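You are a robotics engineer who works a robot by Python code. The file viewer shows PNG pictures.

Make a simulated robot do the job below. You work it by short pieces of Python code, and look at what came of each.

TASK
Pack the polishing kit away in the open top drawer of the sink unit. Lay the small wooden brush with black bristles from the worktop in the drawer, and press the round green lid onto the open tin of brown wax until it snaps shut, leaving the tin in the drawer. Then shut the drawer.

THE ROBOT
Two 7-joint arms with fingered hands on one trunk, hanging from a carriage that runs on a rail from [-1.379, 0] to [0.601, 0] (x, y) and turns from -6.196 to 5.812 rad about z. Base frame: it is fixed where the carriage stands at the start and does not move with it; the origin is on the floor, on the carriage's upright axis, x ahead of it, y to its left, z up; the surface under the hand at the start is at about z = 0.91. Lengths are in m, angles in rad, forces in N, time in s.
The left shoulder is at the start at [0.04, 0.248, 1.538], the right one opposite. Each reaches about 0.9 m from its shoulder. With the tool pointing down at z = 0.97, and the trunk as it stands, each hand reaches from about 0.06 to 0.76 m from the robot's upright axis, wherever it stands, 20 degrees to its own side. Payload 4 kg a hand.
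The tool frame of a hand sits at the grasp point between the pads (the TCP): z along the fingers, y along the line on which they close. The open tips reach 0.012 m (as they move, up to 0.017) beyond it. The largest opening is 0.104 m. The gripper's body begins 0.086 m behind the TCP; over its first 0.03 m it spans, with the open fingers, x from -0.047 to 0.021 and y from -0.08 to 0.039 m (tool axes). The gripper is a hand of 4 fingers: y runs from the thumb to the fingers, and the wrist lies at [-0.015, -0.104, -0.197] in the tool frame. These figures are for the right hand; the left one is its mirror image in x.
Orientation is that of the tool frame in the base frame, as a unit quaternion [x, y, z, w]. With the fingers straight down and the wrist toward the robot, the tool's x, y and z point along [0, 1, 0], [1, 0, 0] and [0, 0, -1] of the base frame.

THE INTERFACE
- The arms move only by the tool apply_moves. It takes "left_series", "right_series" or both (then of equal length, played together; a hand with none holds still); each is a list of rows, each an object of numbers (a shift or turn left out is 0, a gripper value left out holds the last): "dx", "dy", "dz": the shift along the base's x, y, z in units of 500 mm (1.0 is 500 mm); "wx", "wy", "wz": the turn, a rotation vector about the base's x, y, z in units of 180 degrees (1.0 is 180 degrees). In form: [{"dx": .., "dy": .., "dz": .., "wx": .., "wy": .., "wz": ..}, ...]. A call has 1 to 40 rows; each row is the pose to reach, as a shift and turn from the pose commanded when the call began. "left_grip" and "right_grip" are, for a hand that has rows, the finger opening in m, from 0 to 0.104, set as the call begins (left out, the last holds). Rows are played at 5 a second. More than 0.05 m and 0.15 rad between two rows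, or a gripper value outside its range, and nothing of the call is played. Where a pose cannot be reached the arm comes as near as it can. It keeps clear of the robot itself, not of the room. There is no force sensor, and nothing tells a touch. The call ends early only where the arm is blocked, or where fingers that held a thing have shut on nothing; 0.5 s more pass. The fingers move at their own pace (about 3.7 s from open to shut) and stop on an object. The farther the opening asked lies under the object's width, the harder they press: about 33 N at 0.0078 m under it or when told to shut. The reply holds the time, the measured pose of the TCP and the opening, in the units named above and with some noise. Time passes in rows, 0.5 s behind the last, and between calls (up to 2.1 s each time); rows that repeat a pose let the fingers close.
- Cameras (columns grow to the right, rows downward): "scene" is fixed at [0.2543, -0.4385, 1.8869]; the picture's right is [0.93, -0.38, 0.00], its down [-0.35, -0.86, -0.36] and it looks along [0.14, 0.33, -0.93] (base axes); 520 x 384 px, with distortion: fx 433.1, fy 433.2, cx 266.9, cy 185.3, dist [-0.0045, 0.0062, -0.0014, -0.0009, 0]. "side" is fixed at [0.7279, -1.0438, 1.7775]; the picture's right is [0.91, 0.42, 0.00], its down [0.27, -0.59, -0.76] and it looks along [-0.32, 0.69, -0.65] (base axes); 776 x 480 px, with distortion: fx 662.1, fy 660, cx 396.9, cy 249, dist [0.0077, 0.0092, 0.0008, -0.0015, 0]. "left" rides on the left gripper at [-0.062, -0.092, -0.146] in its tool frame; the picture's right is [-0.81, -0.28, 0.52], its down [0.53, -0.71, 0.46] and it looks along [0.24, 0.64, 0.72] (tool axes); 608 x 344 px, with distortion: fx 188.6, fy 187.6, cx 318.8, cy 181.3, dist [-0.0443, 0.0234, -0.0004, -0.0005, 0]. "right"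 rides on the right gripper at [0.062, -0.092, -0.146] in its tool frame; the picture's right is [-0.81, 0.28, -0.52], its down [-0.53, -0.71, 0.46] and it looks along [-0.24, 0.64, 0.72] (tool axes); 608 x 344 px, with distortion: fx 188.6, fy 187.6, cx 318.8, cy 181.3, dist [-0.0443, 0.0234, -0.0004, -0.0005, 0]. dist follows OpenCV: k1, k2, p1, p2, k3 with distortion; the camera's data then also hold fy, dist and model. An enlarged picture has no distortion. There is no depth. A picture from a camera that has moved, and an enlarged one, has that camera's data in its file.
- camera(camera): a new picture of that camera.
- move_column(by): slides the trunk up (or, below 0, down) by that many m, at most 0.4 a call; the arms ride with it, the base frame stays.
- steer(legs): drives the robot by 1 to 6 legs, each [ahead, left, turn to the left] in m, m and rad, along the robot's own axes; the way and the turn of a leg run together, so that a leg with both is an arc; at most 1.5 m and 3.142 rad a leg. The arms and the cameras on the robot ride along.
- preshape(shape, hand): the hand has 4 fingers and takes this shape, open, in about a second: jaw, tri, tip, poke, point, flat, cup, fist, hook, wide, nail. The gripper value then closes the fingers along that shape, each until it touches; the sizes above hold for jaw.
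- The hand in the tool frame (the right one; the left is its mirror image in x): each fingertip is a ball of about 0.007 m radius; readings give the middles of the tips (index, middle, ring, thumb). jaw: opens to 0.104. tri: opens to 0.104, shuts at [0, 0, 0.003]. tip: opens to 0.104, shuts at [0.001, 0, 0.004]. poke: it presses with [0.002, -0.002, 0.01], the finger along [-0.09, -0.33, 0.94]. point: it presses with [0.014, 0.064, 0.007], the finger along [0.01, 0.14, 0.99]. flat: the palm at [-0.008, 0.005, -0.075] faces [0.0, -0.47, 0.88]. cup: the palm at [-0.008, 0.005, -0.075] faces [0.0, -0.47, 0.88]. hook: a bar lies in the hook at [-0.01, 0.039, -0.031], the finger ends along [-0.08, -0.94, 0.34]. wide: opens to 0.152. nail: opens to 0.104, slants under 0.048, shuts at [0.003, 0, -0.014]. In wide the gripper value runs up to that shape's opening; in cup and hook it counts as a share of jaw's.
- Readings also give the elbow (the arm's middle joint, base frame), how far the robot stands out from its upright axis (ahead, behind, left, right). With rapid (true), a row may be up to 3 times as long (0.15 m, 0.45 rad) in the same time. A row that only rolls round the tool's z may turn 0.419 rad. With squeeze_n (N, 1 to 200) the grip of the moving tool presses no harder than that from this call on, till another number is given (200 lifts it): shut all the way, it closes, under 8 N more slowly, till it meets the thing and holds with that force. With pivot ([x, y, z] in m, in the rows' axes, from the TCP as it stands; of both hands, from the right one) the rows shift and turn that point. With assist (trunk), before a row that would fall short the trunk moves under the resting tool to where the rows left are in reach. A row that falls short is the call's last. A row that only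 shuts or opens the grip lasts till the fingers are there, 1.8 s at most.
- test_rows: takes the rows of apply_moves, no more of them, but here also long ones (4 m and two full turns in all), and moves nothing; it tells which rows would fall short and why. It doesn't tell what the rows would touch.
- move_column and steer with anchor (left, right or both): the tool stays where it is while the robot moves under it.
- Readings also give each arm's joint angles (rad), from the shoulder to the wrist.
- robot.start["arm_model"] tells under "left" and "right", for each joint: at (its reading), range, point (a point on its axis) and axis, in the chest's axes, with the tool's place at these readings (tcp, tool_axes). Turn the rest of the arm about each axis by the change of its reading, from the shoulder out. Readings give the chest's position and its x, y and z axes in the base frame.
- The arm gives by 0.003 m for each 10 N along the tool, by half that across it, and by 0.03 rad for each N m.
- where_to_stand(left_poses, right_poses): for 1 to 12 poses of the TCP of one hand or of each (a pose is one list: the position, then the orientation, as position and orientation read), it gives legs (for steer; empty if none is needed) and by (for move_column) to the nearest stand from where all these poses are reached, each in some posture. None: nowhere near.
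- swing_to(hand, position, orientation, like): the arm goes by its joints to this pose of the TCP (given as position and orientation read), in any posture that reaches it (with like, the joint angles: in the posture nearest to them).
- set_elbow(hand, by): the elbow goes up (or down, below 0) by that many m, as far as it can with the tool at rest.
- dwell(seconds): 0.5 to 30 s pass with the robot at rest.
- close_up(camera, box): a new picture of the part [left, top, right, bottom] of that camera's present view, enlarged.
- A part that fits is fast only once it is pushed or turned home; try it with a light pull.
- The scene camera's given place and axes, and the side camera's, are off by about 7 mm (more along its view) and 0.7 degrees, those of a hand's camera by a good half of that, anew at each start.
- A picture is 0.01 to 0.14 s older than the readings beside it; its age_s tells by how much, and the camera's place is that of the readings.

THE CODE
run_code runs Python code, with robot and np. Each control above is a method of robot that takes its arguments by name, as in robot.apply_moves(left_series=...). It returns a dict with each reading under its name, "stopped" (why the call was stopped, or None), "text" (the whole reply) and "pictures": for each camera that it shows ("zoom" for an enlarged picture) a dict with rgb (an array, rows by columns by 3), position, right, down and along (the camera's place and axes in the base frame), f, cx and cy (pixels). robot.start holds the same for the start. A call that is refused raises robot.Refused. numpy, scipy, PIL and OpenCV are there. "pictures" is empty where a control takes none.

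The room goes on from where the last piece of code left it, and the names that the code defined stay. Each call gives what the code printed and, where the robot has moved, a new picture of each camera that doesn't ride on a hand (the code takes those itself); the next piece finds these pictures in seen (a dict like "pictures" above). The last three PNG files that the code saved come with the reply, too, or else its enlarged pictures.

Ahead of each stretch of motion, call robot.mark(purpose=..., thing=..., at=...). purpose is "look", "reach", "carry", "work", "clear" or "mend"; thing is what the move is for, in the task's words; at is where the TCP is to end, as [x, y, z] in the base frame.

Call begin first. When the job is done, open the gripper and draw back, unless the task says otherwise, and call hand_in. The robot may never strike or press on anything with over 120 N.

Request:
begin()

```text
The code runs in /workdir/runs/start0.
t: 0.0
left_position: [0.4586, -0.0057, 1.1464]
left_orientation: [0.707, 0.707, 0.0, 0.0]
left_finger_gap: 0.1034
left_shape: jaw
left_fingertips: [[-0.0061, 0.0577, 0.0029], [0.0112, 0.059, 0.0035], [0.0278, 0.0602, -0.0002], [0.0002, -0.0591, 0.0021]]
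left_joint angles: [0.284, 0.15, -0.841, 1.913, -0.171, -1.562, 0.84]
left_elbow: [0.1521, 0.2751, 1.2324]
right_position: [0.3129, -0.3964, 1.2019]
right_orientation: [0.707, 0.707, 0.0, 0.0]
right_finger_gap: 0.1038
right_shape: jaw
right_fingertips: [[0.0063, 0.0581, 0.0032], [-0.0111, 0.0595, 0.0045], [-0.028, 0.0591, -0.0006], [0.0005, -0.0588, 0.0023]]
right_joint angles: [-0.681, 0.37, 0.607, 2.499, 0.707, -1.3, -0.03]
right_elbow: [-0.1289, -0.3823, 1.2921]
trunk travel left (down, up): [-0.66, 0.103]
robot x, y, heading: [0.0005, 0.0018, -0.001]
stands out: [0.536, 0.199, 0.346, 0.47]
chest position: [0.0008, 0.0006, 1.5378]
chest axes: [[1.0, 0.0, 0.0], [0.0, 1.0, 0.0], [0.0, 0.0, 1.0]]
at 0 s; pictures: scene, side
```

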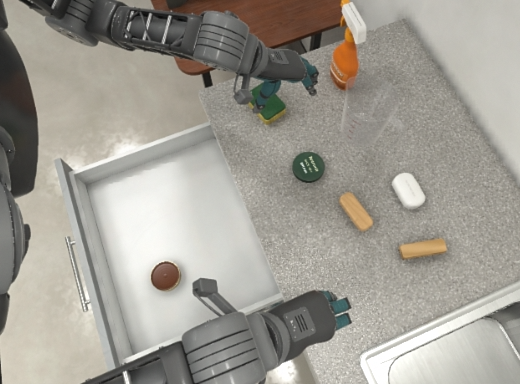

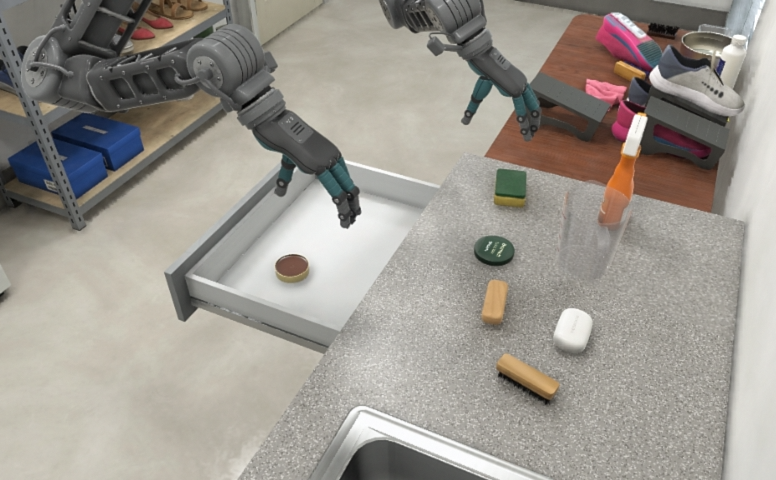

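```python
from PIL import Image
import json
print(robot.start.keys())
for k,v in robot.start['pictures'].items():
    print(k,{a:b for a,b in v.items() if a!='rgb'})
print(json.dumps(robot.start['arm_model'],default=str))
def zoom(cam,box,name):
    r=robot.close_up(camera=cam,box=box)
    p=r['pictures']['zoom']
    Image.fromarray(p['rgb']).save(name)
    print(name,p['rgb'].shape,{a:b for a,b in p.items() if a!='rgb'})
    return p
z1=zoom('side',[450,220,610,420],'z1.png')
z2=zoom('scene',[280,140,460,280],'z2.png')
z3=zoom('side',[250,230,340,300],'z3.png')
```

```text
dict_keys(['stopped', 'text', 't', 'left_position', 'left_orientation', 'left_finger_gap', 'left_shape', 'left_fingertips', 'left_joint angles', 'left_elbow', 'right_position', 'right_orientation', 'right_finger_gap', 'right_shape', 'right_fingertips', 'right_joint angles', 'right_elbow', 'trunk travel left (down, up)', 'robot x, y, heading', 'stands out', 'chest position', 'chest axes', 'pictures', 'arm_model'])
scene {'position': array([ 0.2543, -0.4385,  1.8869]), 'right': array([ 0.9252, -0.3794,  0.    ]), 'down': array([-0.3538, -0.8627, -0.3613]), 'along': array([ 0.1371,  0.3343, -0.9324]), 'f': 433.1, 'cx': 266.9, 'cy': 185.3, 'fy': 433.2, 'dist': array([-0.0045,  0.0062, -0.0014, -0.0009,  0.    ]), 'model': 'radial', 'age_s': 0.044}
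right {'position': array([ 0.221 , -0.3341,  1.3474]), 'right': array([ 0.2746, -0.8107,  0.5171]), 'down': array([-0.7142, -0.5321, -0.4549]), 'along': array([ 0.6439, -0.2443, -0.725 ]), 'f': 188.6, 'cx': 318.8, 'cy': 181.3, 'fy': 187.6, 'dist': array([-0.0443,  0.0234, -0.0004, -0.0005,  0.    ]), 'model': 'radial', 'age_s': 0.022}
left {'position': array([ 0.367 , -0.0696,  1.2944]), 'right': array([-0.2739, -0.81  , -0.5185]), 'down': array([-0.7127,  0.533 , -0.456 ]), 'along': array([ 0.6458,  0.2446, -0.7233]), 'f': 188.6, 'cx': 318.8, 'cy': 181.3, 'fy': 187.6, 'dist': array([-0.0443,  0.0234, -0.0004, -0.0005,  0.    ]), 'model': 'radial', 'age_s': 0.042}
side {'position': array([ 0.7279, -1.0438,  1.7775]), 'right': array([0.9078, 0.4195, 0.    ]), 'down': array([ 0.2728, -0.5903, -0.7597]), 'along': array([-0.3187,  0.6896, -0.6503]), 'f': 662.1, 'cx': 396.9, 'cy': 249.0, 'fy': 660.0, 'dist': array([ 0.0077,  0.0092,  0.0008, -0.0015,  0.    ]), 'model': 'radial', 'age_s': 0.021}
{"left": {"at": [0.28484, 0.14923, -0.8409, 1.9134, -0.17104, -1.56224, 0.83915], "range": [[-1.15192, 2.96706], [-0.40143, 2.56563], [-2.56563, 2.56563], [0.03491, 2.51327], [-2.86234, 2.86234], [-2.00713, 2.00713], [-3.00197, 3.00197]], "point": [[0.04, 0.1765, 0.0], [0.04, 0.2483, 0.0], [0.067, 0.2627, -0.0924], [0.1508, 0.2738, -0.3054], [0.2264, 0.1868, -0.2876], [0.3552, 0.009, -0.1932], [0.3883, 0.009, -0.2371]], "axis": [[0.0, -1.0, 0.0], [0.9597, 0.0, 0.281], [-0.2778, -0.1487, 0.949], [-0.6873, -0.6594, -0.3045], [-0.5388, 0.744, -0.3951], [-0.5944, -0.6681, -0.4476], [-0.6016, 0.0, 0.7988]], "slides": [false, false, false, false, false, false, false], "tcp": [0.4596, -0.006, -0.3905], "tool_axes": [[0.0001, 1.0, 0.0], [1.0, -0.0001, -0.0003], [-0.0003, 0.0, -1.0]]}, "right":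 {"at": [-0.68068, 0.37053, 0.60703, 2.49931, 0.70616, -1.30062, -0.0295], "range": [[-1.15192, 2.96706], [-0.40143, 2.56563], [-2.56563, 2.56563], [0.03491, 2.51327], [-2.86234, 2.86234], [-2.00713, 2.00713], [-3.00197, 3.00197]], "point": [[0.04, -0.1765, 0.0], [0.04, -0.2483, 0.0], [-0.0171, -0.2835, -0.0705], [-0.1267, -0.3821, -0.246], [-0.014, -0.4051, -0.2269], [0.2083, -0.4119, -0.1392], [0.2414, -0.4119, -0.1832]], "axis": [[0.0, -1.0, 0.0], [-0.7772, 0.0, 0.6293], [-0.5866, -0.3622, -0.7244], [-0.2561, -0.7656, 0.5901], [0.9299, -0.0285, 0.3666], [-0.0236, -0.9996, -0.0178], [0.6019, 0.0, -0.7986]], "slides": [false, false, false, false, false, false, false], "tcp": [0.3128, -0.3969, -0.3365], "tool_axes": [[0.0, 1.0, 0.0], [1.0, 0.0, 0.0001], [0.0001, 0.0, -1.0]]}}
z1.png (481, 776, 3) {'position': array([ 0.7279, -1.0438,  1.7775]), 'right': array([0.9078, 0.4195, 0.    ]), 'down': array([ 0.2728, -0.5903, -0.7597]), 'along': array([-0.3187,  0.6896, -0.6503]), 'f': 1588.4, 'cx': 68.4, 'cy': 69.8, 'age_s': 0.021}
z2.png (385, 520, 3) {'position': array([ 0.2543, -0.4385,  1.8869]), 'right': array([ 0.9252, -0.3794,  0.    ]), 'down': array([-0.3538, -0.8627, -0.3613]), 'along': array([ 0.1371,  0.3343, -0.9324]), 'f': 1189.6, 'cx': -24.0, 'cy': 124.1, 'age_s': 0.044}
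z3.png (481, 776, 3) {'position': array([ 0.7279, -1.0438,  1.7775]), 'right': array([0.9078, 0.4195, 0.    ]), 'down': array([ 0.2728, -0.5903, -0.7597]), 'along': array([-0.3187,  0.6896, -0.6503]), 'f': 4538.2, 'cx': 1085.7, 'cy': 130.5, 'age_s': 0.021}
at 0 s; pictures: z1.png, z2.png, z3.png
```

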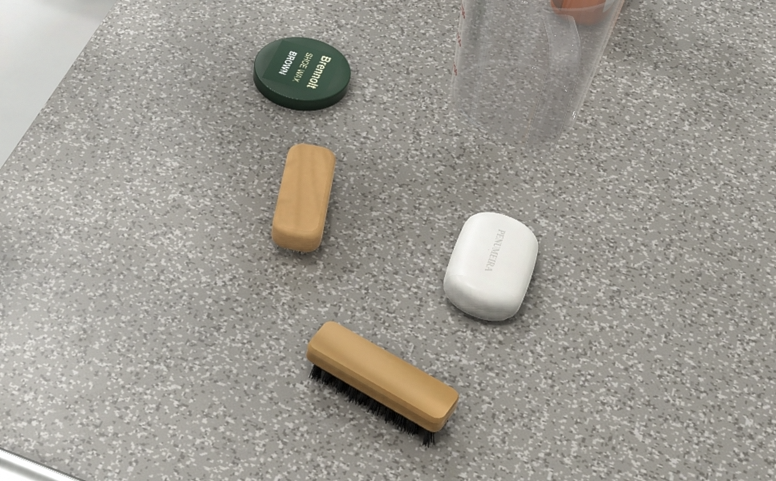

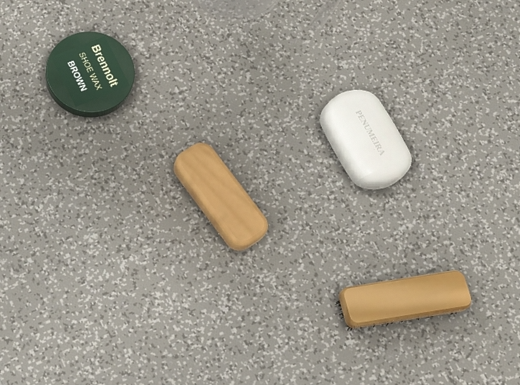

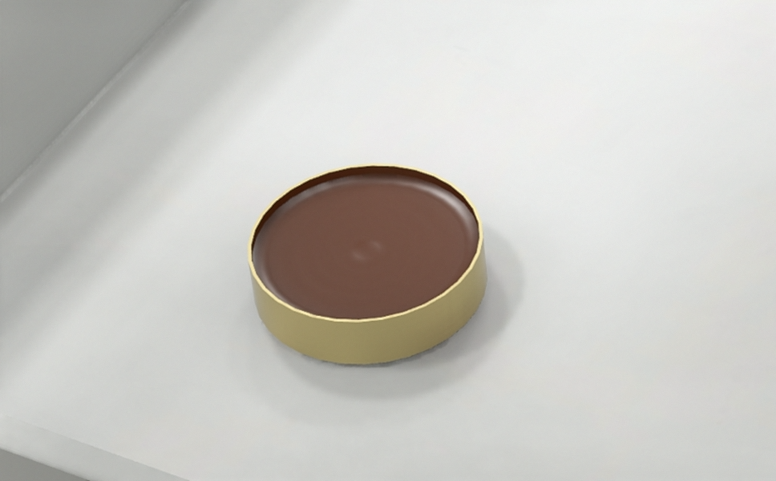

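```python
z4=zoom('side',[470,275,530,335],'z4.png')
for c in ['left','right']:
    r=robot.camera(camera=c); p=r['pictures'][c]
    Image.fromarray(p['rgb']).resize((1216,688),Image.LANCZOS).save(c+'.png')
    globals()['p0_'+c]=p
```

```text
z4.png (481, 776, 3) {'position': array([ 0.7279, -1.0438,  1.7775]), 'right': array([0.9078, 0.4195, 0.    ]), 'down': array([ 0.2728, -0.5903, -0.7597]), 'along': array([-0.3187,  0.6896, -0.6503]), 'f': 5294.5, 'cx': -436.8, 'cy': -208.5, 'age_s': 0.021}
at 0 s; pictures: z4.png, left.png, right.png
```

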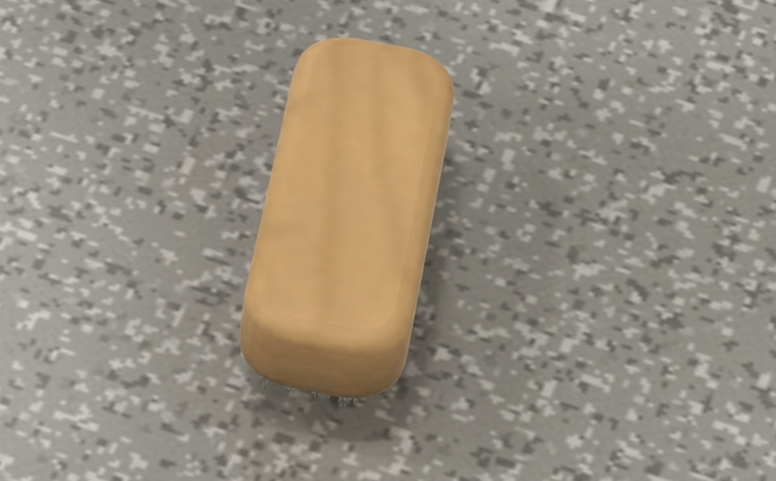

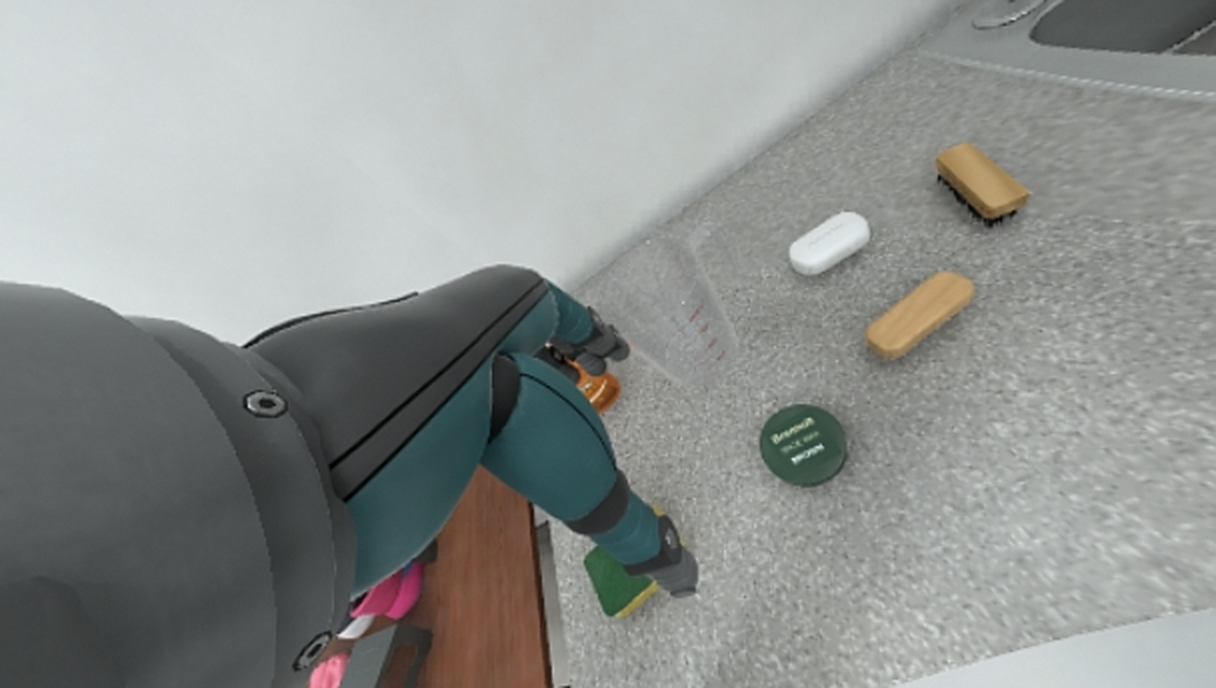

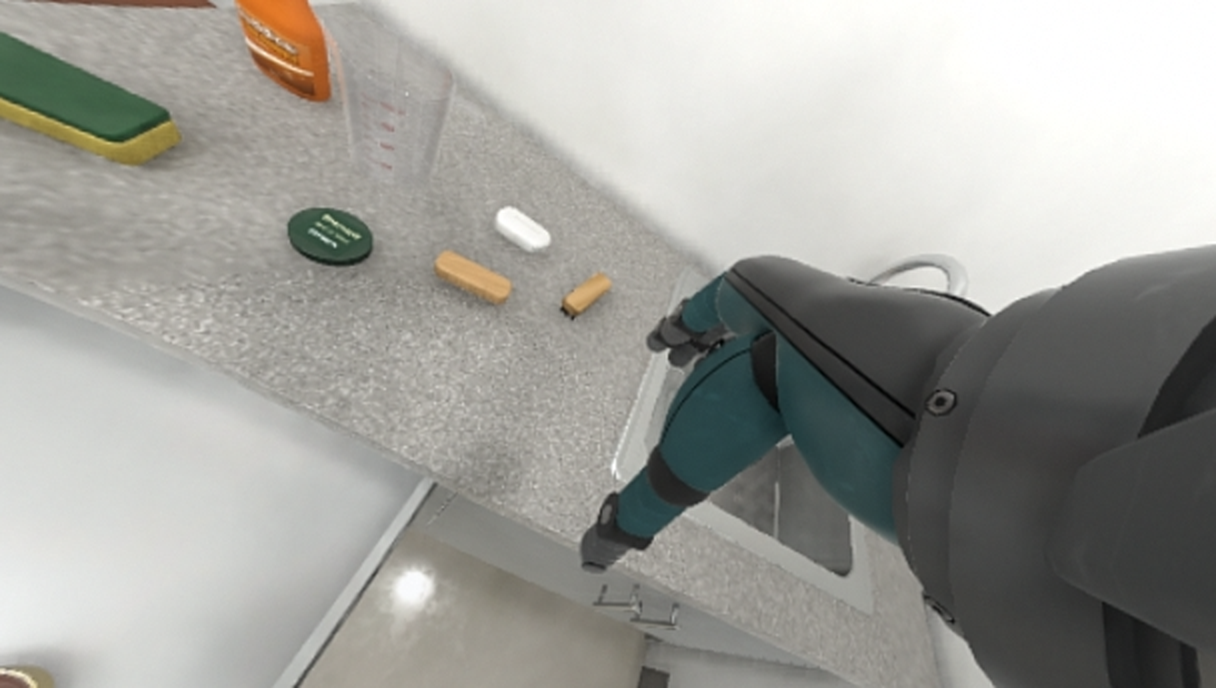

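```python
import cv2
from scipy.spatial.transform import Rotation as Rot
from scipy.optimize import least_squares
np.set_printoptions(precision=4,suppress=True)
def Kof(p):
    return np.array([[p['f'],0,p['cx']],[0,p.get('fy',p['f']),p['cy']],[0,0,1.]]), np.array(p.get('dist',np.zeros(5)),float)
def Rof(p):
    M=np.array([p['right'],p['down'],p['along']],float).T
    u,s,vt=np.linalg.svd(M); return u@vt
def ray(p,uv):
    K,d=Kof(p)
    n=cv2.undistortPointsIter(np.array([[uv]],float),K,d,None,None,(3,100,1e-9))[0,0]
    v=Rof(p)@np.array([n[0],n[1],1]); return np.array(p['position'],float),v/np.linalg.norm(v)
def proj(p,X):
    K,d=Kof(p); X=np.atleast_2d(X)
    Xc=(X-np.array(p['position']))@Rof(p)
    return cv2.projectPoints(Xc.reshape(-1,1,3),np.zeros(3),np.zeros(3),K,d)[0].reshape(-1,2)
def onz(p,uv,z):
    o,v=ray(p,uv); return o+v*(z-o[2])/v[2]
def tri(obs):
    A=np.zeros((3,3));b=np.zeros(3);rs=[ray(p,uv) for p,uv in obs]
    for o,v in rs:
        M=np.eye(3)-np.outer(v,v);A+=M;b+=M@o
    X=np.linalg.solve(A,b)
    return X,[round(float(np.linalg.norm(np.cross(X-o,v))),4) for o,v in rs]
S=robot.start['pictures']; sc=S['scene']; sd=S['side']
print('lid',tri([(z1,(302,68)),(z2,(90,71))]),tri([(z1,(302,68)),(z2,(90,71)),(p0_left,(401.5,222)),(p0_right,(165,116))]))
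print('lid hand',tri([(p0_left,(401.5,222)),(p0_right,(165,116))]))
print('brush',tri([(z1,(384,368)),(z2,(407,296))]),tri([(p0_left,(491,88)),(p0_right,(293,146))]))
print('tin',tri([(z3,(366,243)),(sc,(165.5,275))]))
print('drawer front top corner left',tri([(sd,(277,165)),(sc,(58,160))]))
print('worktop corner',tri([(sd,(464,154)),(sc,(199,92))]))
zt=zoom('scene',[135,250,195,300],'zt.png')
zl=zoom('scene',[280,145,340,190],'zl.png')
zl2=zoom('side',[464,228,524,272],'zl2.png')
```

```text
lid (array([ 0.4964, -0.1005,  0.964 ]), [0.0014, 0.0014]) (array([ 0.4953, -0.0792,  0.9399]), [0.0067, 0.0143, 0.0113, 0.0012])
lid hand (array([ 0.5001, -0.0707,  0.9259]), [0.0045, 0.0045])
brush (array([ 0.6416, -0.3731,  0.9766]), [0.0023, 0.0023]) (array([ 0.6398, -0.3523,  0.9434]), [0.0019, 0.0019])
tin (array([ 0.0917, -0.1871,  0.8386]), [0.0045, 0.0045])
drawer front top corner left (array([-0.1075,  0.1583,  0.8541]), [0.056, 0.056])
worktop corner (array([0.3277, 0.1874, 0.963 ]), [0.0005, 0.0005])
zt.png (385, 520, 3) {'position': array([ 0.2543, -0.4385,  1.8869]), 'right': array([ 0.9252, -0.3794,  0.    ]), 'down': array([-0.3538, -0.8627, -0.3613]), 'along': array([ 0.1371,  0.3343, -0.9324]), 'f': 3330.5, 'cx': 1043.8, 'cy': -497.8, 'age_s': 0.044}
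zl.png (385, 520, 3) {'position': array([ 0.2543, -0.4385,  1.8869]), 'right': array([ 0.9252, -0.3794,  0.    ]), 'down': array([-0.3538, -0.8627, -0.3613]), 'along': array([ 0.1371,  0.3343, -0.9324]), 'f': 3708.0, 'cx': -109.6, 'cy': 345.0, 'age_s': 0.044}
zl2.png (481, 776, 3) {'position': array([ 0.7279, -1.0438,  1.7775]), 'right': array([0.9078, 0.4195, 0.    ]), 'down': array([ 0.2728, -0.5903, -0.7597]), 'along': array([-0.3187,  0.6896, -0.6503]), 'f': 7219.8, 'cx': -671.1, 'cy': 229.5, 'age_s': 0.021}
at 0 s; pictures: zt.png, zl.png, zl2.png
```

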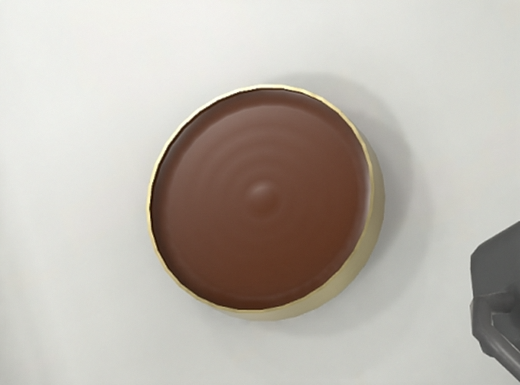

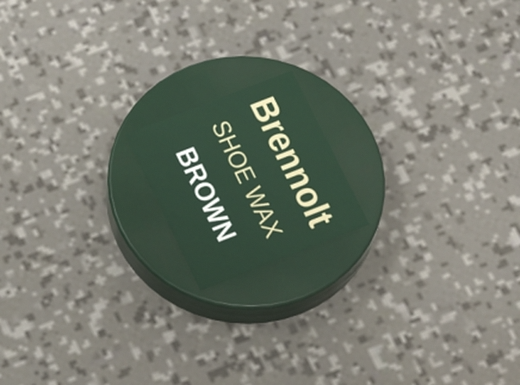

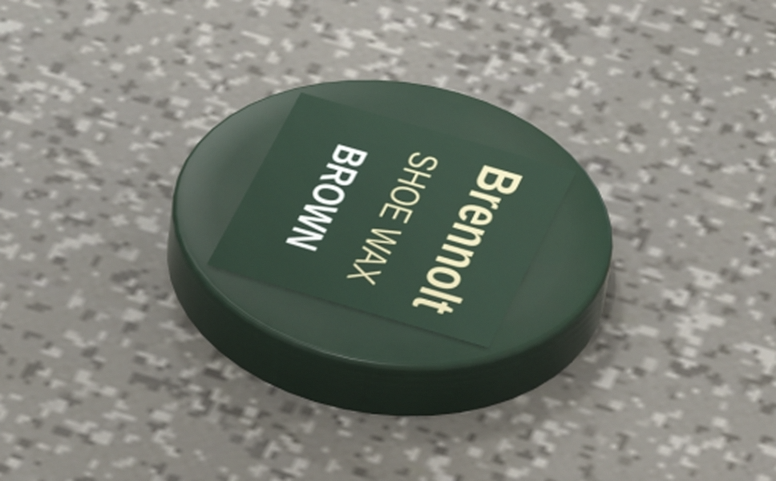

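```python
def zq(cam,box):
    r=robot.close_up(camera=cam,box=[float(b) for b in box]); p=r['pictures']['zoom']; p['cam']=cam; p['r']={k:v for k,v in r.items() if k not in('pictures','text')}; return p
def zc(cam,uv,w):
    W,H={'scene':(520,384),'side':(776,480),'left':(608,344),'right':(608,344)}[cam]
    h=w*H/W
    l=min(max(uv[0]-w/2,0),W-w); t=min(max(uv[1]-h/2,0),H-h)
    return zq(cam,[int(l),int(t),int(l+w),int(t+h)])
st=robot.start
def tipsW(r,h):
    return np.array(r[h+'_position'])+Rot.from_quat(r[h+'_orientation']).apply(np.array(r[h+'_fingertips']))
def draw(p,pts,s=1,col=(255,0,0)):
    im=cv2.resize(np.ascontiguousarray(p['rgb']),None,fx=s,fy=s,interpolation=cv2.INTER_CUBIC)
    for u in proj(p,pts):
        cv2.drawMarker(im,(int(round((u[0]+.5)*s-.5)),int(round((u[1]+.5)*s-.5))),col,cv2.MARKER_CROSS,9,1)
    return im
ft={}
for cam,w in [('scene',100),('side',150)]:
    ims=[]
    for h in ['left','right']:
        T=tipsW(st,h); p=zc(cam,proj(S[cam],np.array(st[h+'_position']))[0],w); ft[cam,h]=p
        ims.append(draw(p,T)); print(cam,h,proj(p,T))
    Image.fromarray(np.hstack(ims)).save('ft_'+cam+'.png')
ims=[]
for h in ['left','right']:
    T=tipsW(st,h); p=zc(h,proj(S[h],T).mean(0)+[0,30],300); ft[h,h]=p
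    ims.append(draw(p,T));print(h,proj(p,T))
Image.fromarray(np.hstack(ims)).save('ft_h.png')
print(p['r'])
```

```text
scene left [[404.7584 165.106 ]
 [389.4684 129.9026]
 [375.7051  90.1413]
 [118.1158 250.1453]]
scene right [[432.9854  99.4393]
 [461.451  153.3576]
 [487.238  206.8716]
 [ 78.2416 273.1411]]
side left [[541.3277 294.4781]
 [558.4892 272.9918]
 [576.1739 242.2466]
 [231.0262 211.6643]]
side right [[587.9504 291.992 ]
 [563.5597 332.7701]
 [532.422  353.2331]
 [213.4995 195.1114]]
left [[307.2006  47.7737]
 [284.2852  62.2614]
 [258.8825  72.5879]
 [367.0238 263.5812]]
right [[301.4431  47.6911]
 [324.0559  62.9143]
 [351.0921  74.5199]
 [239.879  263.626 ]]
{'stopped': None, '1.98 times; it has an f, cx and cy of its own': ''}
at 0 s; pictures: ft_scene.png, ft_side.png, ft_h.png
```

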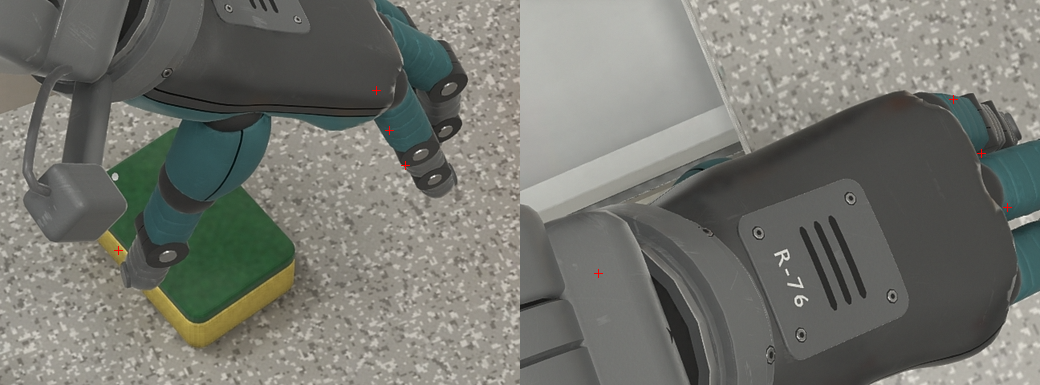

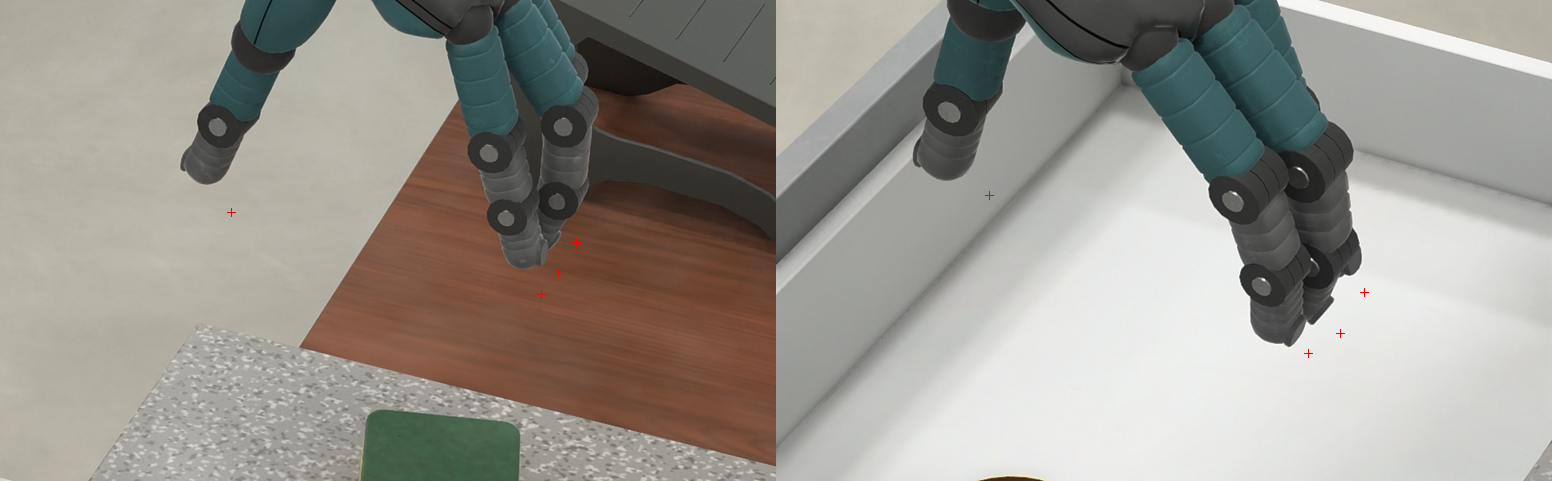

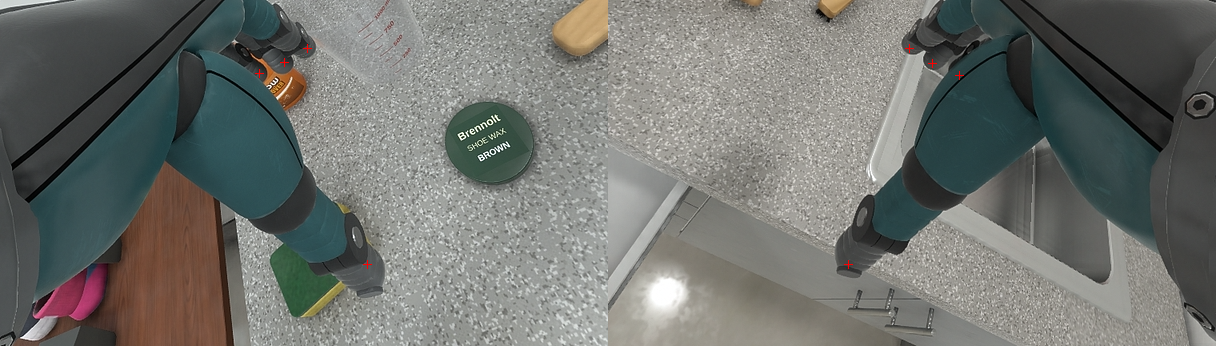

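```python
import time
def ortho(p,c,half,res,z):
    n=int(round(2*half/res)); a=(np.arange(n)-n/2)*res
    gx,gy=np.meshgrid(a,a)   # col-> +x, row-> -y
    X=np.stack([c[0]+gx,c[1]-gy,np.full_like(gx,z)],-1).reshape(-1,3)
    Xc=(X-np.array(p['position']))@Rof(p); K,d=Kof(p)
    x=Xc[:,0]/Xc[:,2];y=Xc[:,1]/Xc[:,2];r2=x*x+y*y;k=1+d[0]*r2+d[1]*r2*r2
    xd=x*k+2*d[2]*x*y+d[3]*(r2+2*x*x);yd=y*k+d[2]*(r2+2*y*y)+2*d[3]*x*y
    u=(K[0,0]*xd+K[0,2]).reshape(n,n).astype(np.float32);v=(K[1,1]*yd+K[1,2]).reshape(n,n).astype(np.float32)
    return cv2.remap(np.ascontiguousarray(p['rgb']),u,v,cv2.INTER_CUBIC)
def hp(im,s=1.5):
    g=cv2.cvtColor(im,cv2.COLOR_RGB2GRAY).astype(np.float32)
    return np.clip(cv2.GaussianBlur(g,(0,0),s)-cv2.GaussianBlur(g,(0,0),6),-25,25)
def match(pa,pb,c,z=0.91,res=0.0005,ht=0.02,hs=0.07):
    A=hp(ortho(pa,c,ht,res,z));B=hp(ortho(pb,c,hs,res,z))
    m=cv2.matchTemplate(B,A,cv2.TM_CCOEFF_NORMED);_,mx,_,(i,j)=cv2.minMaxLoc(m)
    di=dj=0
    if 0<i<m.shape[1]-1 and 0<j<m.shape[0]-1:
        di=.5*(m[j,i-1]-m[j,i+1])/(m[j,i-1]-2*mx+m[j,i+1]);dj=.5*(m[j-1,i]-m[j+1,i])/(m[j-1,i]-2*mx+m[j+1,i])
    o=(m.shape[0]-1)/2
    d=np.array([(i+di-o)*res,-(j+dj-o)*res])
    return mx,d,proj(pb,[c[0]+d[0],c[1]+d[1],z])[0]
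t0=time.time()
G=[(0.40,-0.08),(0.40,-0.25),(0.40,-0.42),(0.52,-0.33),(0.55,-0.45),(0.60,-0.13),(0.76,-0.42),(0.80,-0.25),(0.8,-0.08),(0.53,0.03),(0.47,-0.17),(0.66,-0.28)]
TM=[]
for c in G:
    X=np.array([*c,0.91]); ps={}
    for cam,w in [('scene',110),('side',170),('left',130),('right',110)]:
        ps[cam]=zc(cam,proj(S[cam],X)[0],w)
    ob=[(ps['scene'],proj(ps['scene'],X)[0])]; s=''
    for cam in ['side','left','right']:
        mx,d,uv=match(ps['scene'],ps[cam],c); s+=f' {cam} {mx:.2f} {d*1000}'
        if mx>0.45: ob.append((ps[cam],uv))
    TM.append((X,ob)); print(c,s)
print(time.time()-t0)
print(ps['left']['position'],ps['left']['along'],p0_left['position'],p0_left['along'])
Image.fromarray(np.hstack([ortho(ps[c_],c,0.07,0.0005,0.91) for c_ in ps])).save('o.png')
```

```text
(0.4, -0.08)  side 0.90 [-27.8158  33.8582] left 0.97 [-8.823  17.8935] right 0.95 [ 0.2164 13.6322]
(0.4, -0.25)  side 0.93 [-26.9024  28.8073] left 0.96 [-10.322   18.4869] right 0.95 [-1.6793 14.6477]
(0.4, -0.42)  side 0.21 [-37.4498  -3.5341] left 1.00 [17.9977 38.6092] right 0.23 [-15.7832 -11.7017]
(0.52, -0.33)  side 0.96 [-24.6299  25.626 ] left 0.95 [-12.1865  18.0678] right 0.96 [-4.1361 14.0342]
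(0.55, -0.45)  side 0.97 [-24.1198  23.4604] left 0.76 [-34.8751 -34.9739] right 0.94 [-6.2768 15.4465]
(0.6, -0.13)  side 0.94 [-24.1748  29.0238] left 0.95 [-10.1855  15.8198] right 0.94 [-2.715  11.5084]
(0.76, -0.42)  side 0.97 [-23.9213  22.1513] left 0.91 [-16.2585  16.8193] right 0.93 [-10.03   13.026]
(0.8, -0.25)  side 0.95 [-23.5622  23.7535] left 0.94 [-13.1761  14.145 ] right 0.93 [-8.0428 10.2822]
(0.8, -0.08)  side 0.95 [-22.9334  26.8727] left 0.83 [-9.3399 13.7978] right 0.91 [-4.9558  8.6264]
(0.53, 0.03)  side 0.92 [-25.5575  35.1387] left 0.95 [-7.749  17.1343] right 0.97 [ 0.0203 11.4991]
(0.47, -0.17)  side 0.94 [-25.9219  29.859 ] left 0.96 [-9.9863 17.3026] right 0.94 [-1.5549 13.2474]
(0.66, -0.28)  side 0.93 [-23.7143  24.9407] left 0.94 [-12.8396  16.0213] right 0.91 [-5.8034 12.1658]
37.293166160583496
[ 0.367  -0.0696  1.2944] [ 0.6458  0.2446 -0.7233] [ 0.367  -0.0696  1.2944] [ 0.6458  0.2446 -0.7233]
at 0 s; pictures: o.png
```

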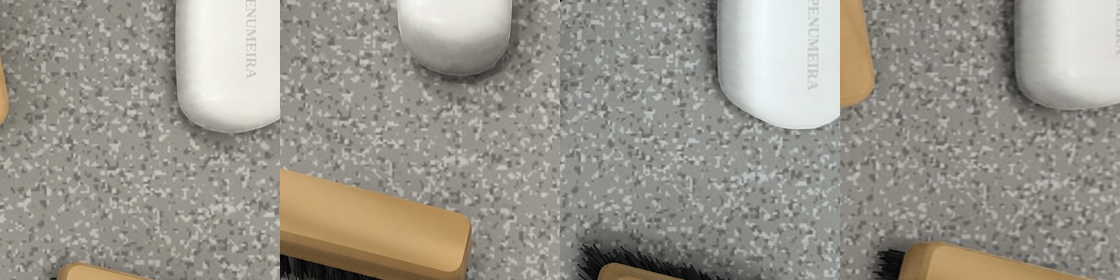

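```python
rows=[]
for h in ['left','right']:
    T=tipsW(st,h); ims=[]
    for i in [0,3]:
        p=zc(h,proj(S[h],T[i])[0],80); ft[h,h,i]=p; ims.append(draw(p,T)); print(h,i,p['f'],proj(p,T), 0.007*p['f']/np.linalg.norm(T[i]-p['position']))
    rows.append(np.hstack(ims))
Image.fromarray(np.vstack(rows)).save('ft_h.png')
```

```text
left 0 1404.4 [[309.2485 176.3483]
 [223.0609 230.838 ]
 [127.5185 269.6771]
 [534.2502 988.025 ]] 44.68446669729604
left 3 1386.7 [[  84.7116 -629.1053]
 [  -0.3897 -575.3024]
 [ -94.7279 -536.9527]
 [ 306.8776  172.3416]] 58.32830040822884
right 0 1427.9 [[ 304.8078  176.3226]
 [ 391.0955  234.4124]
 [ 494.2623  278.6977]
 [  69.887  1000.3027]] 45.74247409819401
right 3 1390.2 [[ 536.731  -626.804 ]
 [ 620.7406 -570.248 ]
 [ 721.1835 -527.1319]
 [ 308.0127  175.421 ]] 59.488742017626976
at 0 s; pictures: ft_h.png
```

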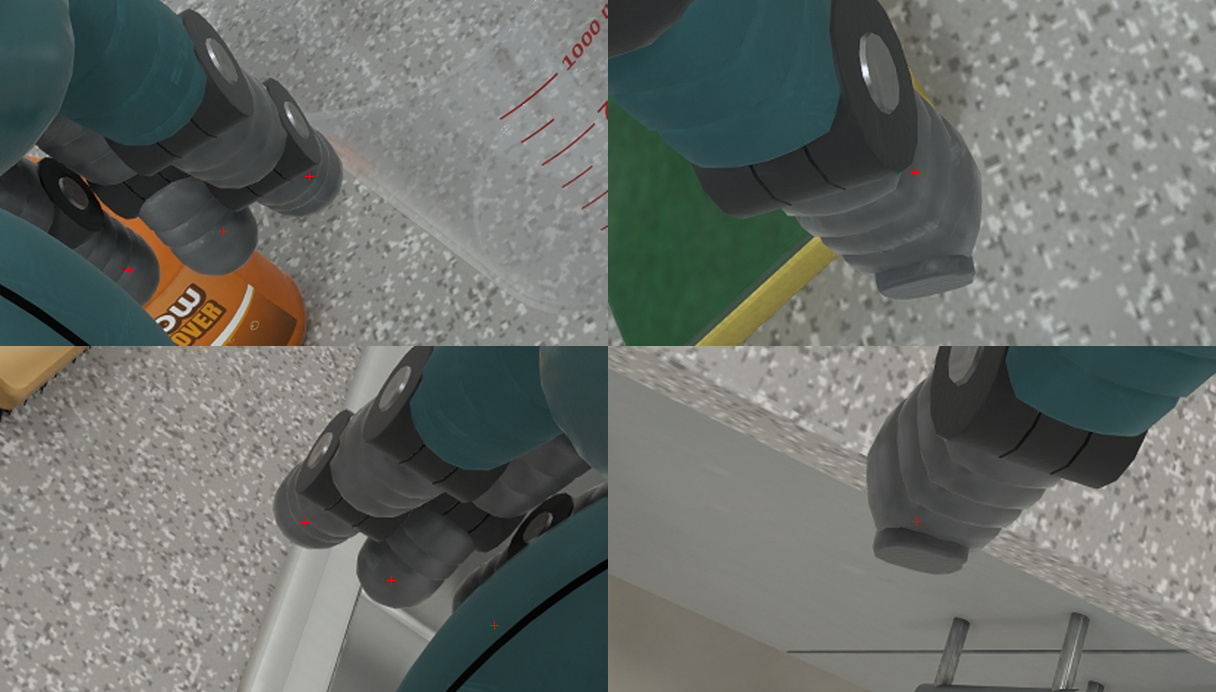

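```python
CAMS=['scene','side','left','right']
COR={c:np.zeros(6) for c in CAMS}
def cor(p,x=None):
    x=COR[p['cam']] if x is None else x
    R=Rof(p); q=dict(p); q['position']=np.array(p['position'])+R@x[:3]
    R2=R@Rot.from_rotvec(x[3:]).as_matrix(); q['right'],q['down'],q['along']=R2.T; return q
TM2=[]
for i,(X,ob) in enumerate(TM):
    if i==2: continue
    if i==4: ob=[o for o in ob if o[0]['cam']!='left']
    TM2.append((X,ob))
TL=tipsW(st,'left');TR=tipsW(st,'right')
KN=[(ft['side','left'],(206,164),TL[3],.0015),(ft['side','left'],(523,248),TL[0],.0015),(ft['side','right'],(170,156),TR[3],.0015),(ft['side','right'],(500,318),TR[2],.0015),
(ft['scene','left'],(145,267),TL[3],.0015),(ft['scene','left'],(437,177),TL[0],.0015),
(ft['left','left',0],(297,171),TL[0],.001),(ft['left','left',0],(211,227),TL[1],.001),(ft['left','left',3],(314,215),TL[3],.001),
(ft['right','right',0],(319,157),TR[0],.001),(ft['right','right',0],(405,215),TR[1],.001),(ft['right','right',3],(319,147),TR[3],.001)]
def nrm(p,uv):
    K,d=Kof(p); return cv2.undistortPointsIter(np.array([[uv]],float),K,d,None,None,(3,100,1e-9))[0,0]
def resid(q,n,X):
    Xc=(X-q['position'])@np.array([q['right'],q['down'],q['along']]).T
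    return (Xc[:2]/Xc[2]-n)*Xc[2]
def ba(x):
    c={k:x[6*i:6*i+6] for i,k in enumerate(CAMS)}; z=x[24]; P=x[25:].reshape(-1,2); r=[]
    for k in CAMS:
        s=1 if k in('scene','side') else .6
        r+=list(c[k][:3]/(np.array([.006,.006,.01])*s))+list(c[k][3:]/(.010*s))
    r.append((z-.91)/.004)
    for (X,ob),xy in zip(TM2,P):
        for p,uv in ob: r+=list(resid(cor(p,c[p['cam']]),nrm(p,uv),np.array([*xy,z]))/.0004)
    for p,uv,X,s in KN: r+=list(resid(cor(p,c[p['cam']]),nrm(p,uv),X)/s)
    return np.array(r)
x0=np.r_[np.zeros(24),.91,np.array([X[:2] for X,_ in TM2]).ravel()]
sol=least_squares(ba,x0,x_scale=.01)
sg=np.sqrt(np.diag(np.linalg.inv(sol.jac.T@sol.jac)))
for i,k in enumerate(CAMS): COR[k]=sol.x[6*i:6*i+6]; print(k,COR[k],sg[6*i:6*i+6])
print('z',sol.x[24],sg[24],'rms',np.sqrt(np.mean(sol.fun**2)),sol.fun[-24:],sg[25:29])
for p,c in [(z1,'side'),(z2,'scene'),(z3,'side'),(z4,'side'),(zt,'scene'),(zl,'scene'),(zl2,'side'),(sc,'scene'),(sd,'side'),(p0_left,'left'),(p0_right,'right')]: p['cam']=c
def T2(*obs): return tri([(cor(p),uv) for p,uv in obs])
print('lid',T2((zl,(246,181)),(zl2,(392,223))))
print('tin',T2((zt,(259,198)),(z3,(366,243))))
print('brush',T2((z1,(384,368)),(z2,(407,296))))
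```

```text
scene [-0.0027 -0.0022  0.0139  0.0079 -0.0097  0.0058] [0.0027 0.0029 0.0018 0.0029 0.0029 0.0021]
side [-0.0005 -0.0046  0.0172 -0.0156  0.0102 -0.0037] [0.0024 0.0019 0.0031 0.0017 0.002  0.0016]
left [-0.0004 -0.0014  0.0041 -0.0049  0.007  -0.0074] [0.0007 0.0007 0.0008 0.0019 0.0023 0.0018]
right [-0.0015  0.0034 -0.0036  0.0033 -0.0038 -0.006 ] [0.0007 0.0007 0.001  0.002  0.0017 0.0015]
z 0.9100825033224076 0.0011716733636052603 rms 0.5213029253442387 [-0.0676 -0.2864 -0.6595  0.2328 -0.0853 -0.9815 -0.9079 -0.6069 -0.3882
  0.2555 -0.796   0.6639  0.5952  0.9996  0.2477  0.8165 -1.5264 -1.5133
  0.1088  0.5957 -0.1414  0.6488  0.9163 -1.7671] [0.0006 0.0007 0.0007 0.0006]
lid (array([ 0.5003, -0.0697,  0.921 ]), [0.0001, 0.0001])
tin (array([ 0.0781, -0.1522,  0.7791]), [0.0001, 0.0001])
brush (array([ 0.6466, -0.3525,  0.9412]), [0.0003, 0.0003])
at 0 s; pictures: none, as the robot has not moved
```

```python
def circ(c,r,n=72):
    a=np.linspace(0,2*np.pi,n,endpoint=False); return np.c_[c[0]+r*np.cos(a),c[1]+r*np.sin(a),np.full(n,c[2])]
def dots(p,pts,col=(255,0,0),im=None):
    im=np.ascontiguousarray(p['rgb']).copy() if im is None else im
    for u in proj(cor(p),pts):
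        if np.all(np.abs(u)<5000): cv2.circle(im,(int(round(u[0])),int(round(u[1]))),1,col,-1)
    return im
LID=np.array([0.5003,-0.0697,0.921]);TIN=np.array([0.0781,-0.1522,0.7791])
for uv in [(108,190),(385,178),(250,56)]: print('lid r',np.linalg.norm(onz(cor(zl),uv,.920)[:2]-LID[:2]))
for uv in [(146,205),(372,188),(270,84),(245,313)]: print('tin r',np.linalg.norm(onz(cor(zt),uv,.7791)[:2]-TIN[:2]))
a=dots(zl2,np.r_[circ(LID,.0378),circ([*LID[:2],.910],.0378)])
b=dots(z3,np.r_[circ(TIN,.0378),circ([*TIN[:2],.760],.0378)])
Image.fromarray(np.hstack([a,b])).save('a.png')
zd=zq('scene',[0,110,330,384]);Image.fromarray(zd['rgb']).resize((1040,770),Image.LANCZOS).save('b.png')
zd2=zq('side',[140,140,470,370]);Image.fromarray(zd2['rgb']).save('c.png')
```

```text
lid r 0.03896400174598386
lid r 0.039143315292489954
lid r 0.03938808740025989
tin r 0.036991072399291364
tin r 0.03699447300524663
tin r 0.037526174407263795
tin r 0.037047978044828
at 0 s; pictures: a.png, b.png, c.png
```

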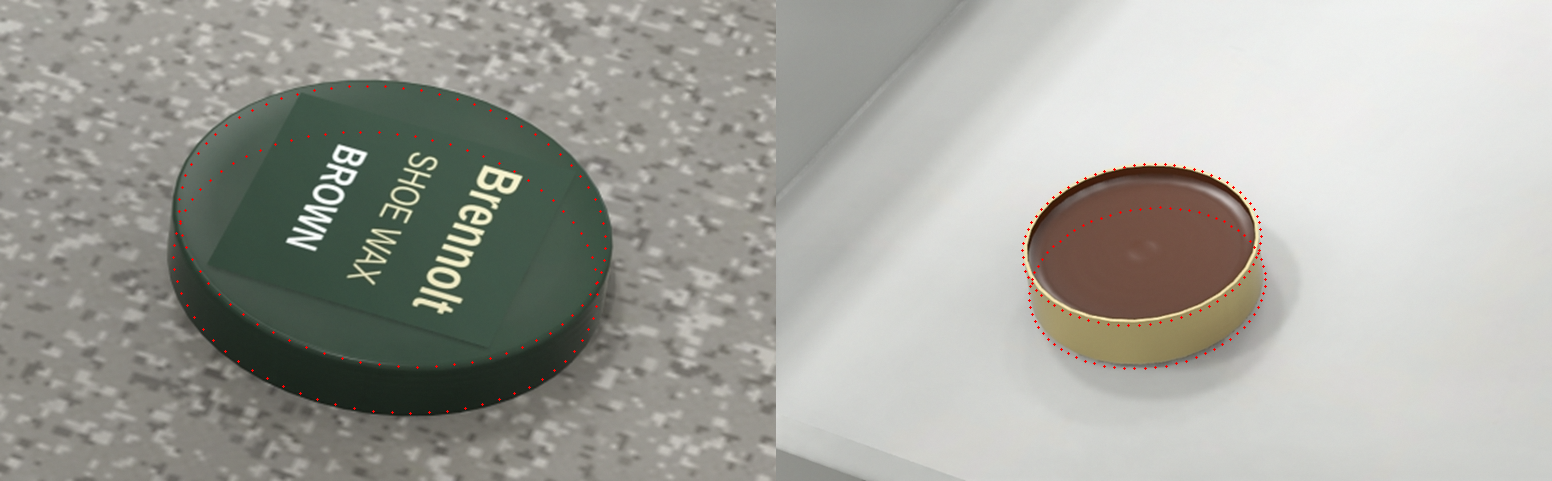

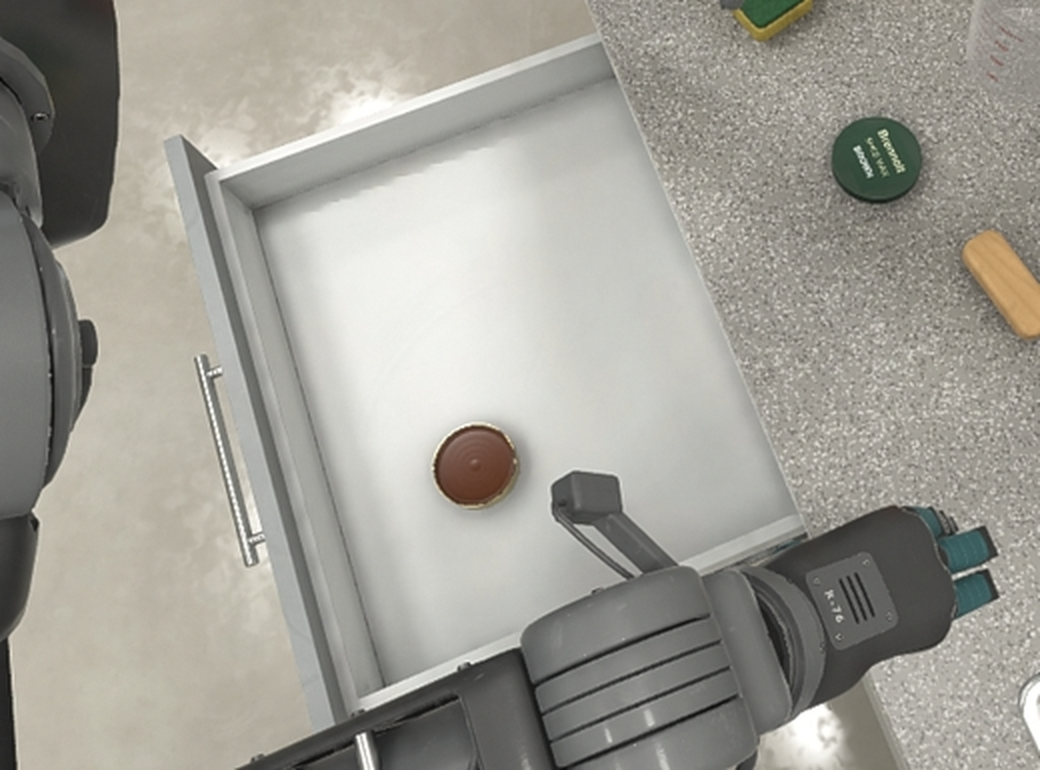

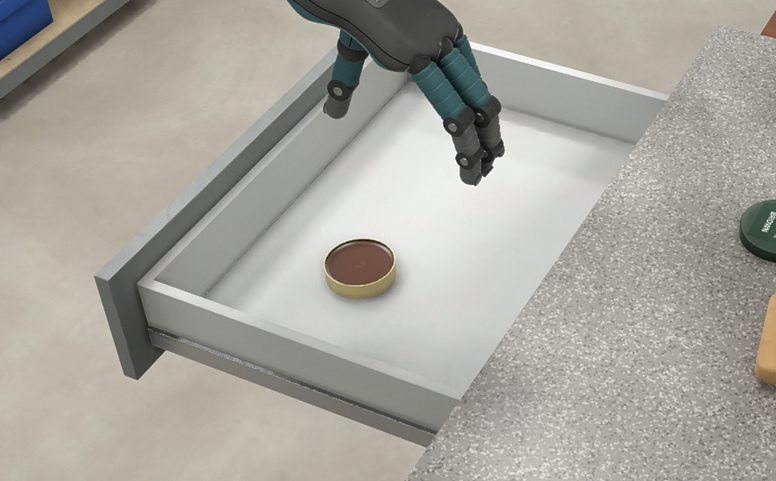

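```python
h=lambda u,v:(u/2-.25,v/2-.25)
print('inner floor corner left',T2((zd,h(254,209)),(zd2,(412,77))))
print('inner top corner right',T2((zd,h(360,697)),(zd2,(155,280))))
print('worktop corner',onz(cor(zd2),(722,27),.91),onz(cor(zd2),(410,478),.91),onz(cor(zd),h(803,515),.91))
for z in [.83,.84,.85]: print(z,'inner top left',onz(cor(zd),h(220,180),z))
for z in [.86,.87,.875,.88]: print(z,'front top',onz(cor(zd),h(164,141),z),onz(cor(zd),h(181,135),z),onz(cor(zd2),(95,276),z),onz(cor(zd2),(109,280),z))
def onx(p,uv,x):
    o,v=ray(p,uv); return o+v*(x-o[0])/v[0]
print('front bottom',onx(cor(zd2),(126,375),-0.06))
for z in [.78,.80,.82]: print(z,'handle',onz(cor(zd),h(200,356),z),onz(cor(zd),h(251,565),z))
zb1=zc('scene',(423,249),70);zb2=zc('side',(528,378),100)
Image.fromarray(zb1['rgb']).save('a.png');Image.fromarray(zb2['rgb']).save('b.png')
zb3=zc('right',(293,148),60);zb4=zc('left',(491,92),100)
Image.fromarray(np.hstack([zb3['rgb'],zb4['rgb']]) if zb3['rgb'].shape==zb4['rgb'].shape else np.vstack([zb3['rgb'],zb4['rgb']])).save('c.png')
```

```text
inner floor corner left (array([-0.0475,  0.1748,  0.7692]), [0.0017, 0.0017])
inner top corner right (array([-0.0529, -0.3074,  0.8344]), [0.0004, 0.0004])
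worktop corner [0.3291 0.2402 0.91  ] [ 0.3277 -0.4639  0.91  ] [ 0.3242 -0.3203  0.91  ]
0.83 inner top left [-0.0548  0.1816  0.83  ]
0.84 inner top left [-0.0518  0.1758  0.84  ]
0.85 inner top left [-0.0489  0.1699  0.85  ]
0.86 front top [-0.085   0.2229  0.86  ] [-0.0691  0.2228  0.86  ] [-0.0871 -0.3471  0.86  ] [-0.0716 -0.3459  0.86  ]
0.87 front top [-0.0817  0.2164  0.87  ] [-0.0659  0.2164  0.87  ] [-0.0783 -0.3546  0.87  ] [-0.0628 -0.3534  0.87  ]
0.875 front top [-0.08    0.2132  0.875 ] [-0.0643  0.2132  0.875 ] [-0.0738 -0.3583  0.875 ] [-0.0585 -0.3571  0.875 ]
0.88 front top [-0.0783  0.21    0.88  ] [-0.0627  0.21    0.88  ] [-0.0694 -0.3621  0.88  ] [-0.0541 -0.3609  0.88  ]
front bottom [-0.06   -0.3692  0.7554]
0.78 handle [-0.1276  0.0423  0.78  ] [-0.1282 -0.1604  0.78  ]
0.8 handle [-0.1207  0.0337  0.8   ] [-0.1212 -0.1654  0.8   ]
0.82 handle [-0.1137  0.025   0.82  ] [-0.1142 -0.1703  0.82  ]
at 0 s; pictures: a.png, b.png, c.png
```

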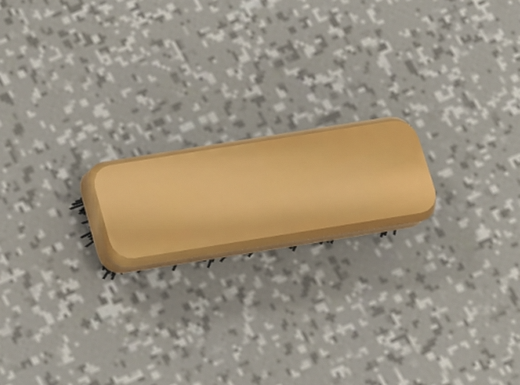

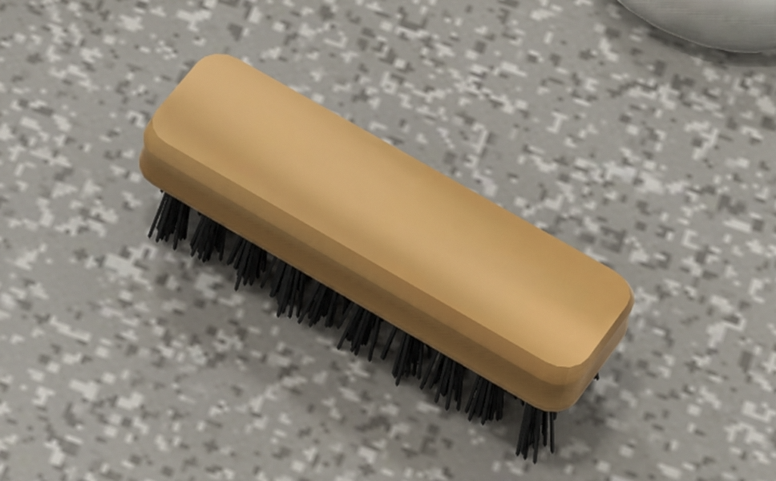

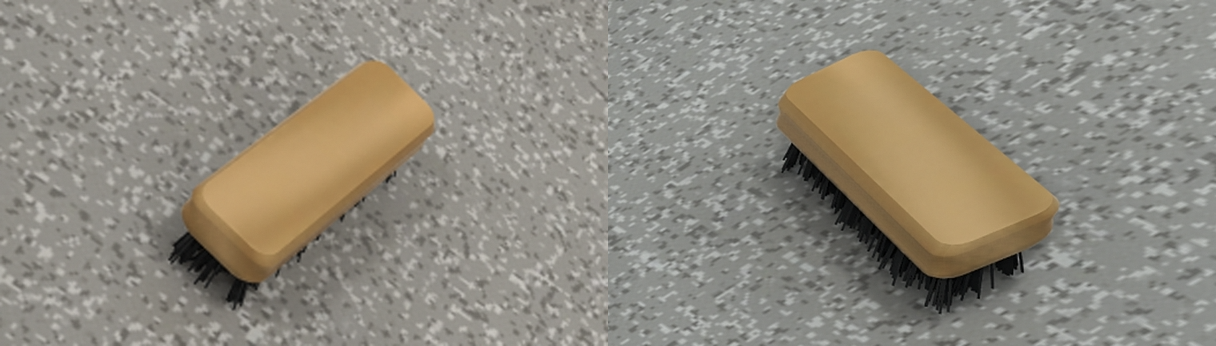

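```python
A=T2((zb1,(101,212)),(zb2,(178,93)),(zb3,(226,222)));B=T2((zb1,(426,162)),(zb2,(610,322)),(zb3,(406,84)))
print(A,B,(A[0]+B[0])/2,np.degrees(np.arctan2(*(B[0]-A[0])[1::-1])))
ims=[ortho(cor(p),(0.646,-0.352),0.07,0.00025,0.941) for p in (zb1,zb2,zb4)]
for im in ims: cv2.drawMarker(im,(280,280),(255,0,0),cv2.MARKER_CROSS,20,1)
Image.fromarray(np.hstack(ims)).save('a.png')
# jug
zj=zc('side',(592,215),220); zj2=zc('scene',(365,100),220)
Image.fromarray(zj['rgb']).save('b.png');Image.fromarray(zj2['rgb']).save('c.png')
```

```text
(array([ 0.5991, -0.3409,  0.9402]), [0.0003, 0.0009, 0.0011]) (array([ 0.6937, -0.364 ,  0.9425]), [0.0007, 0.0009, 0.0006]) [ 0.6464 -0.3524  0.9414] -13.692361057347952
at 0 s; pictures: a.png, b.png, c.png
```

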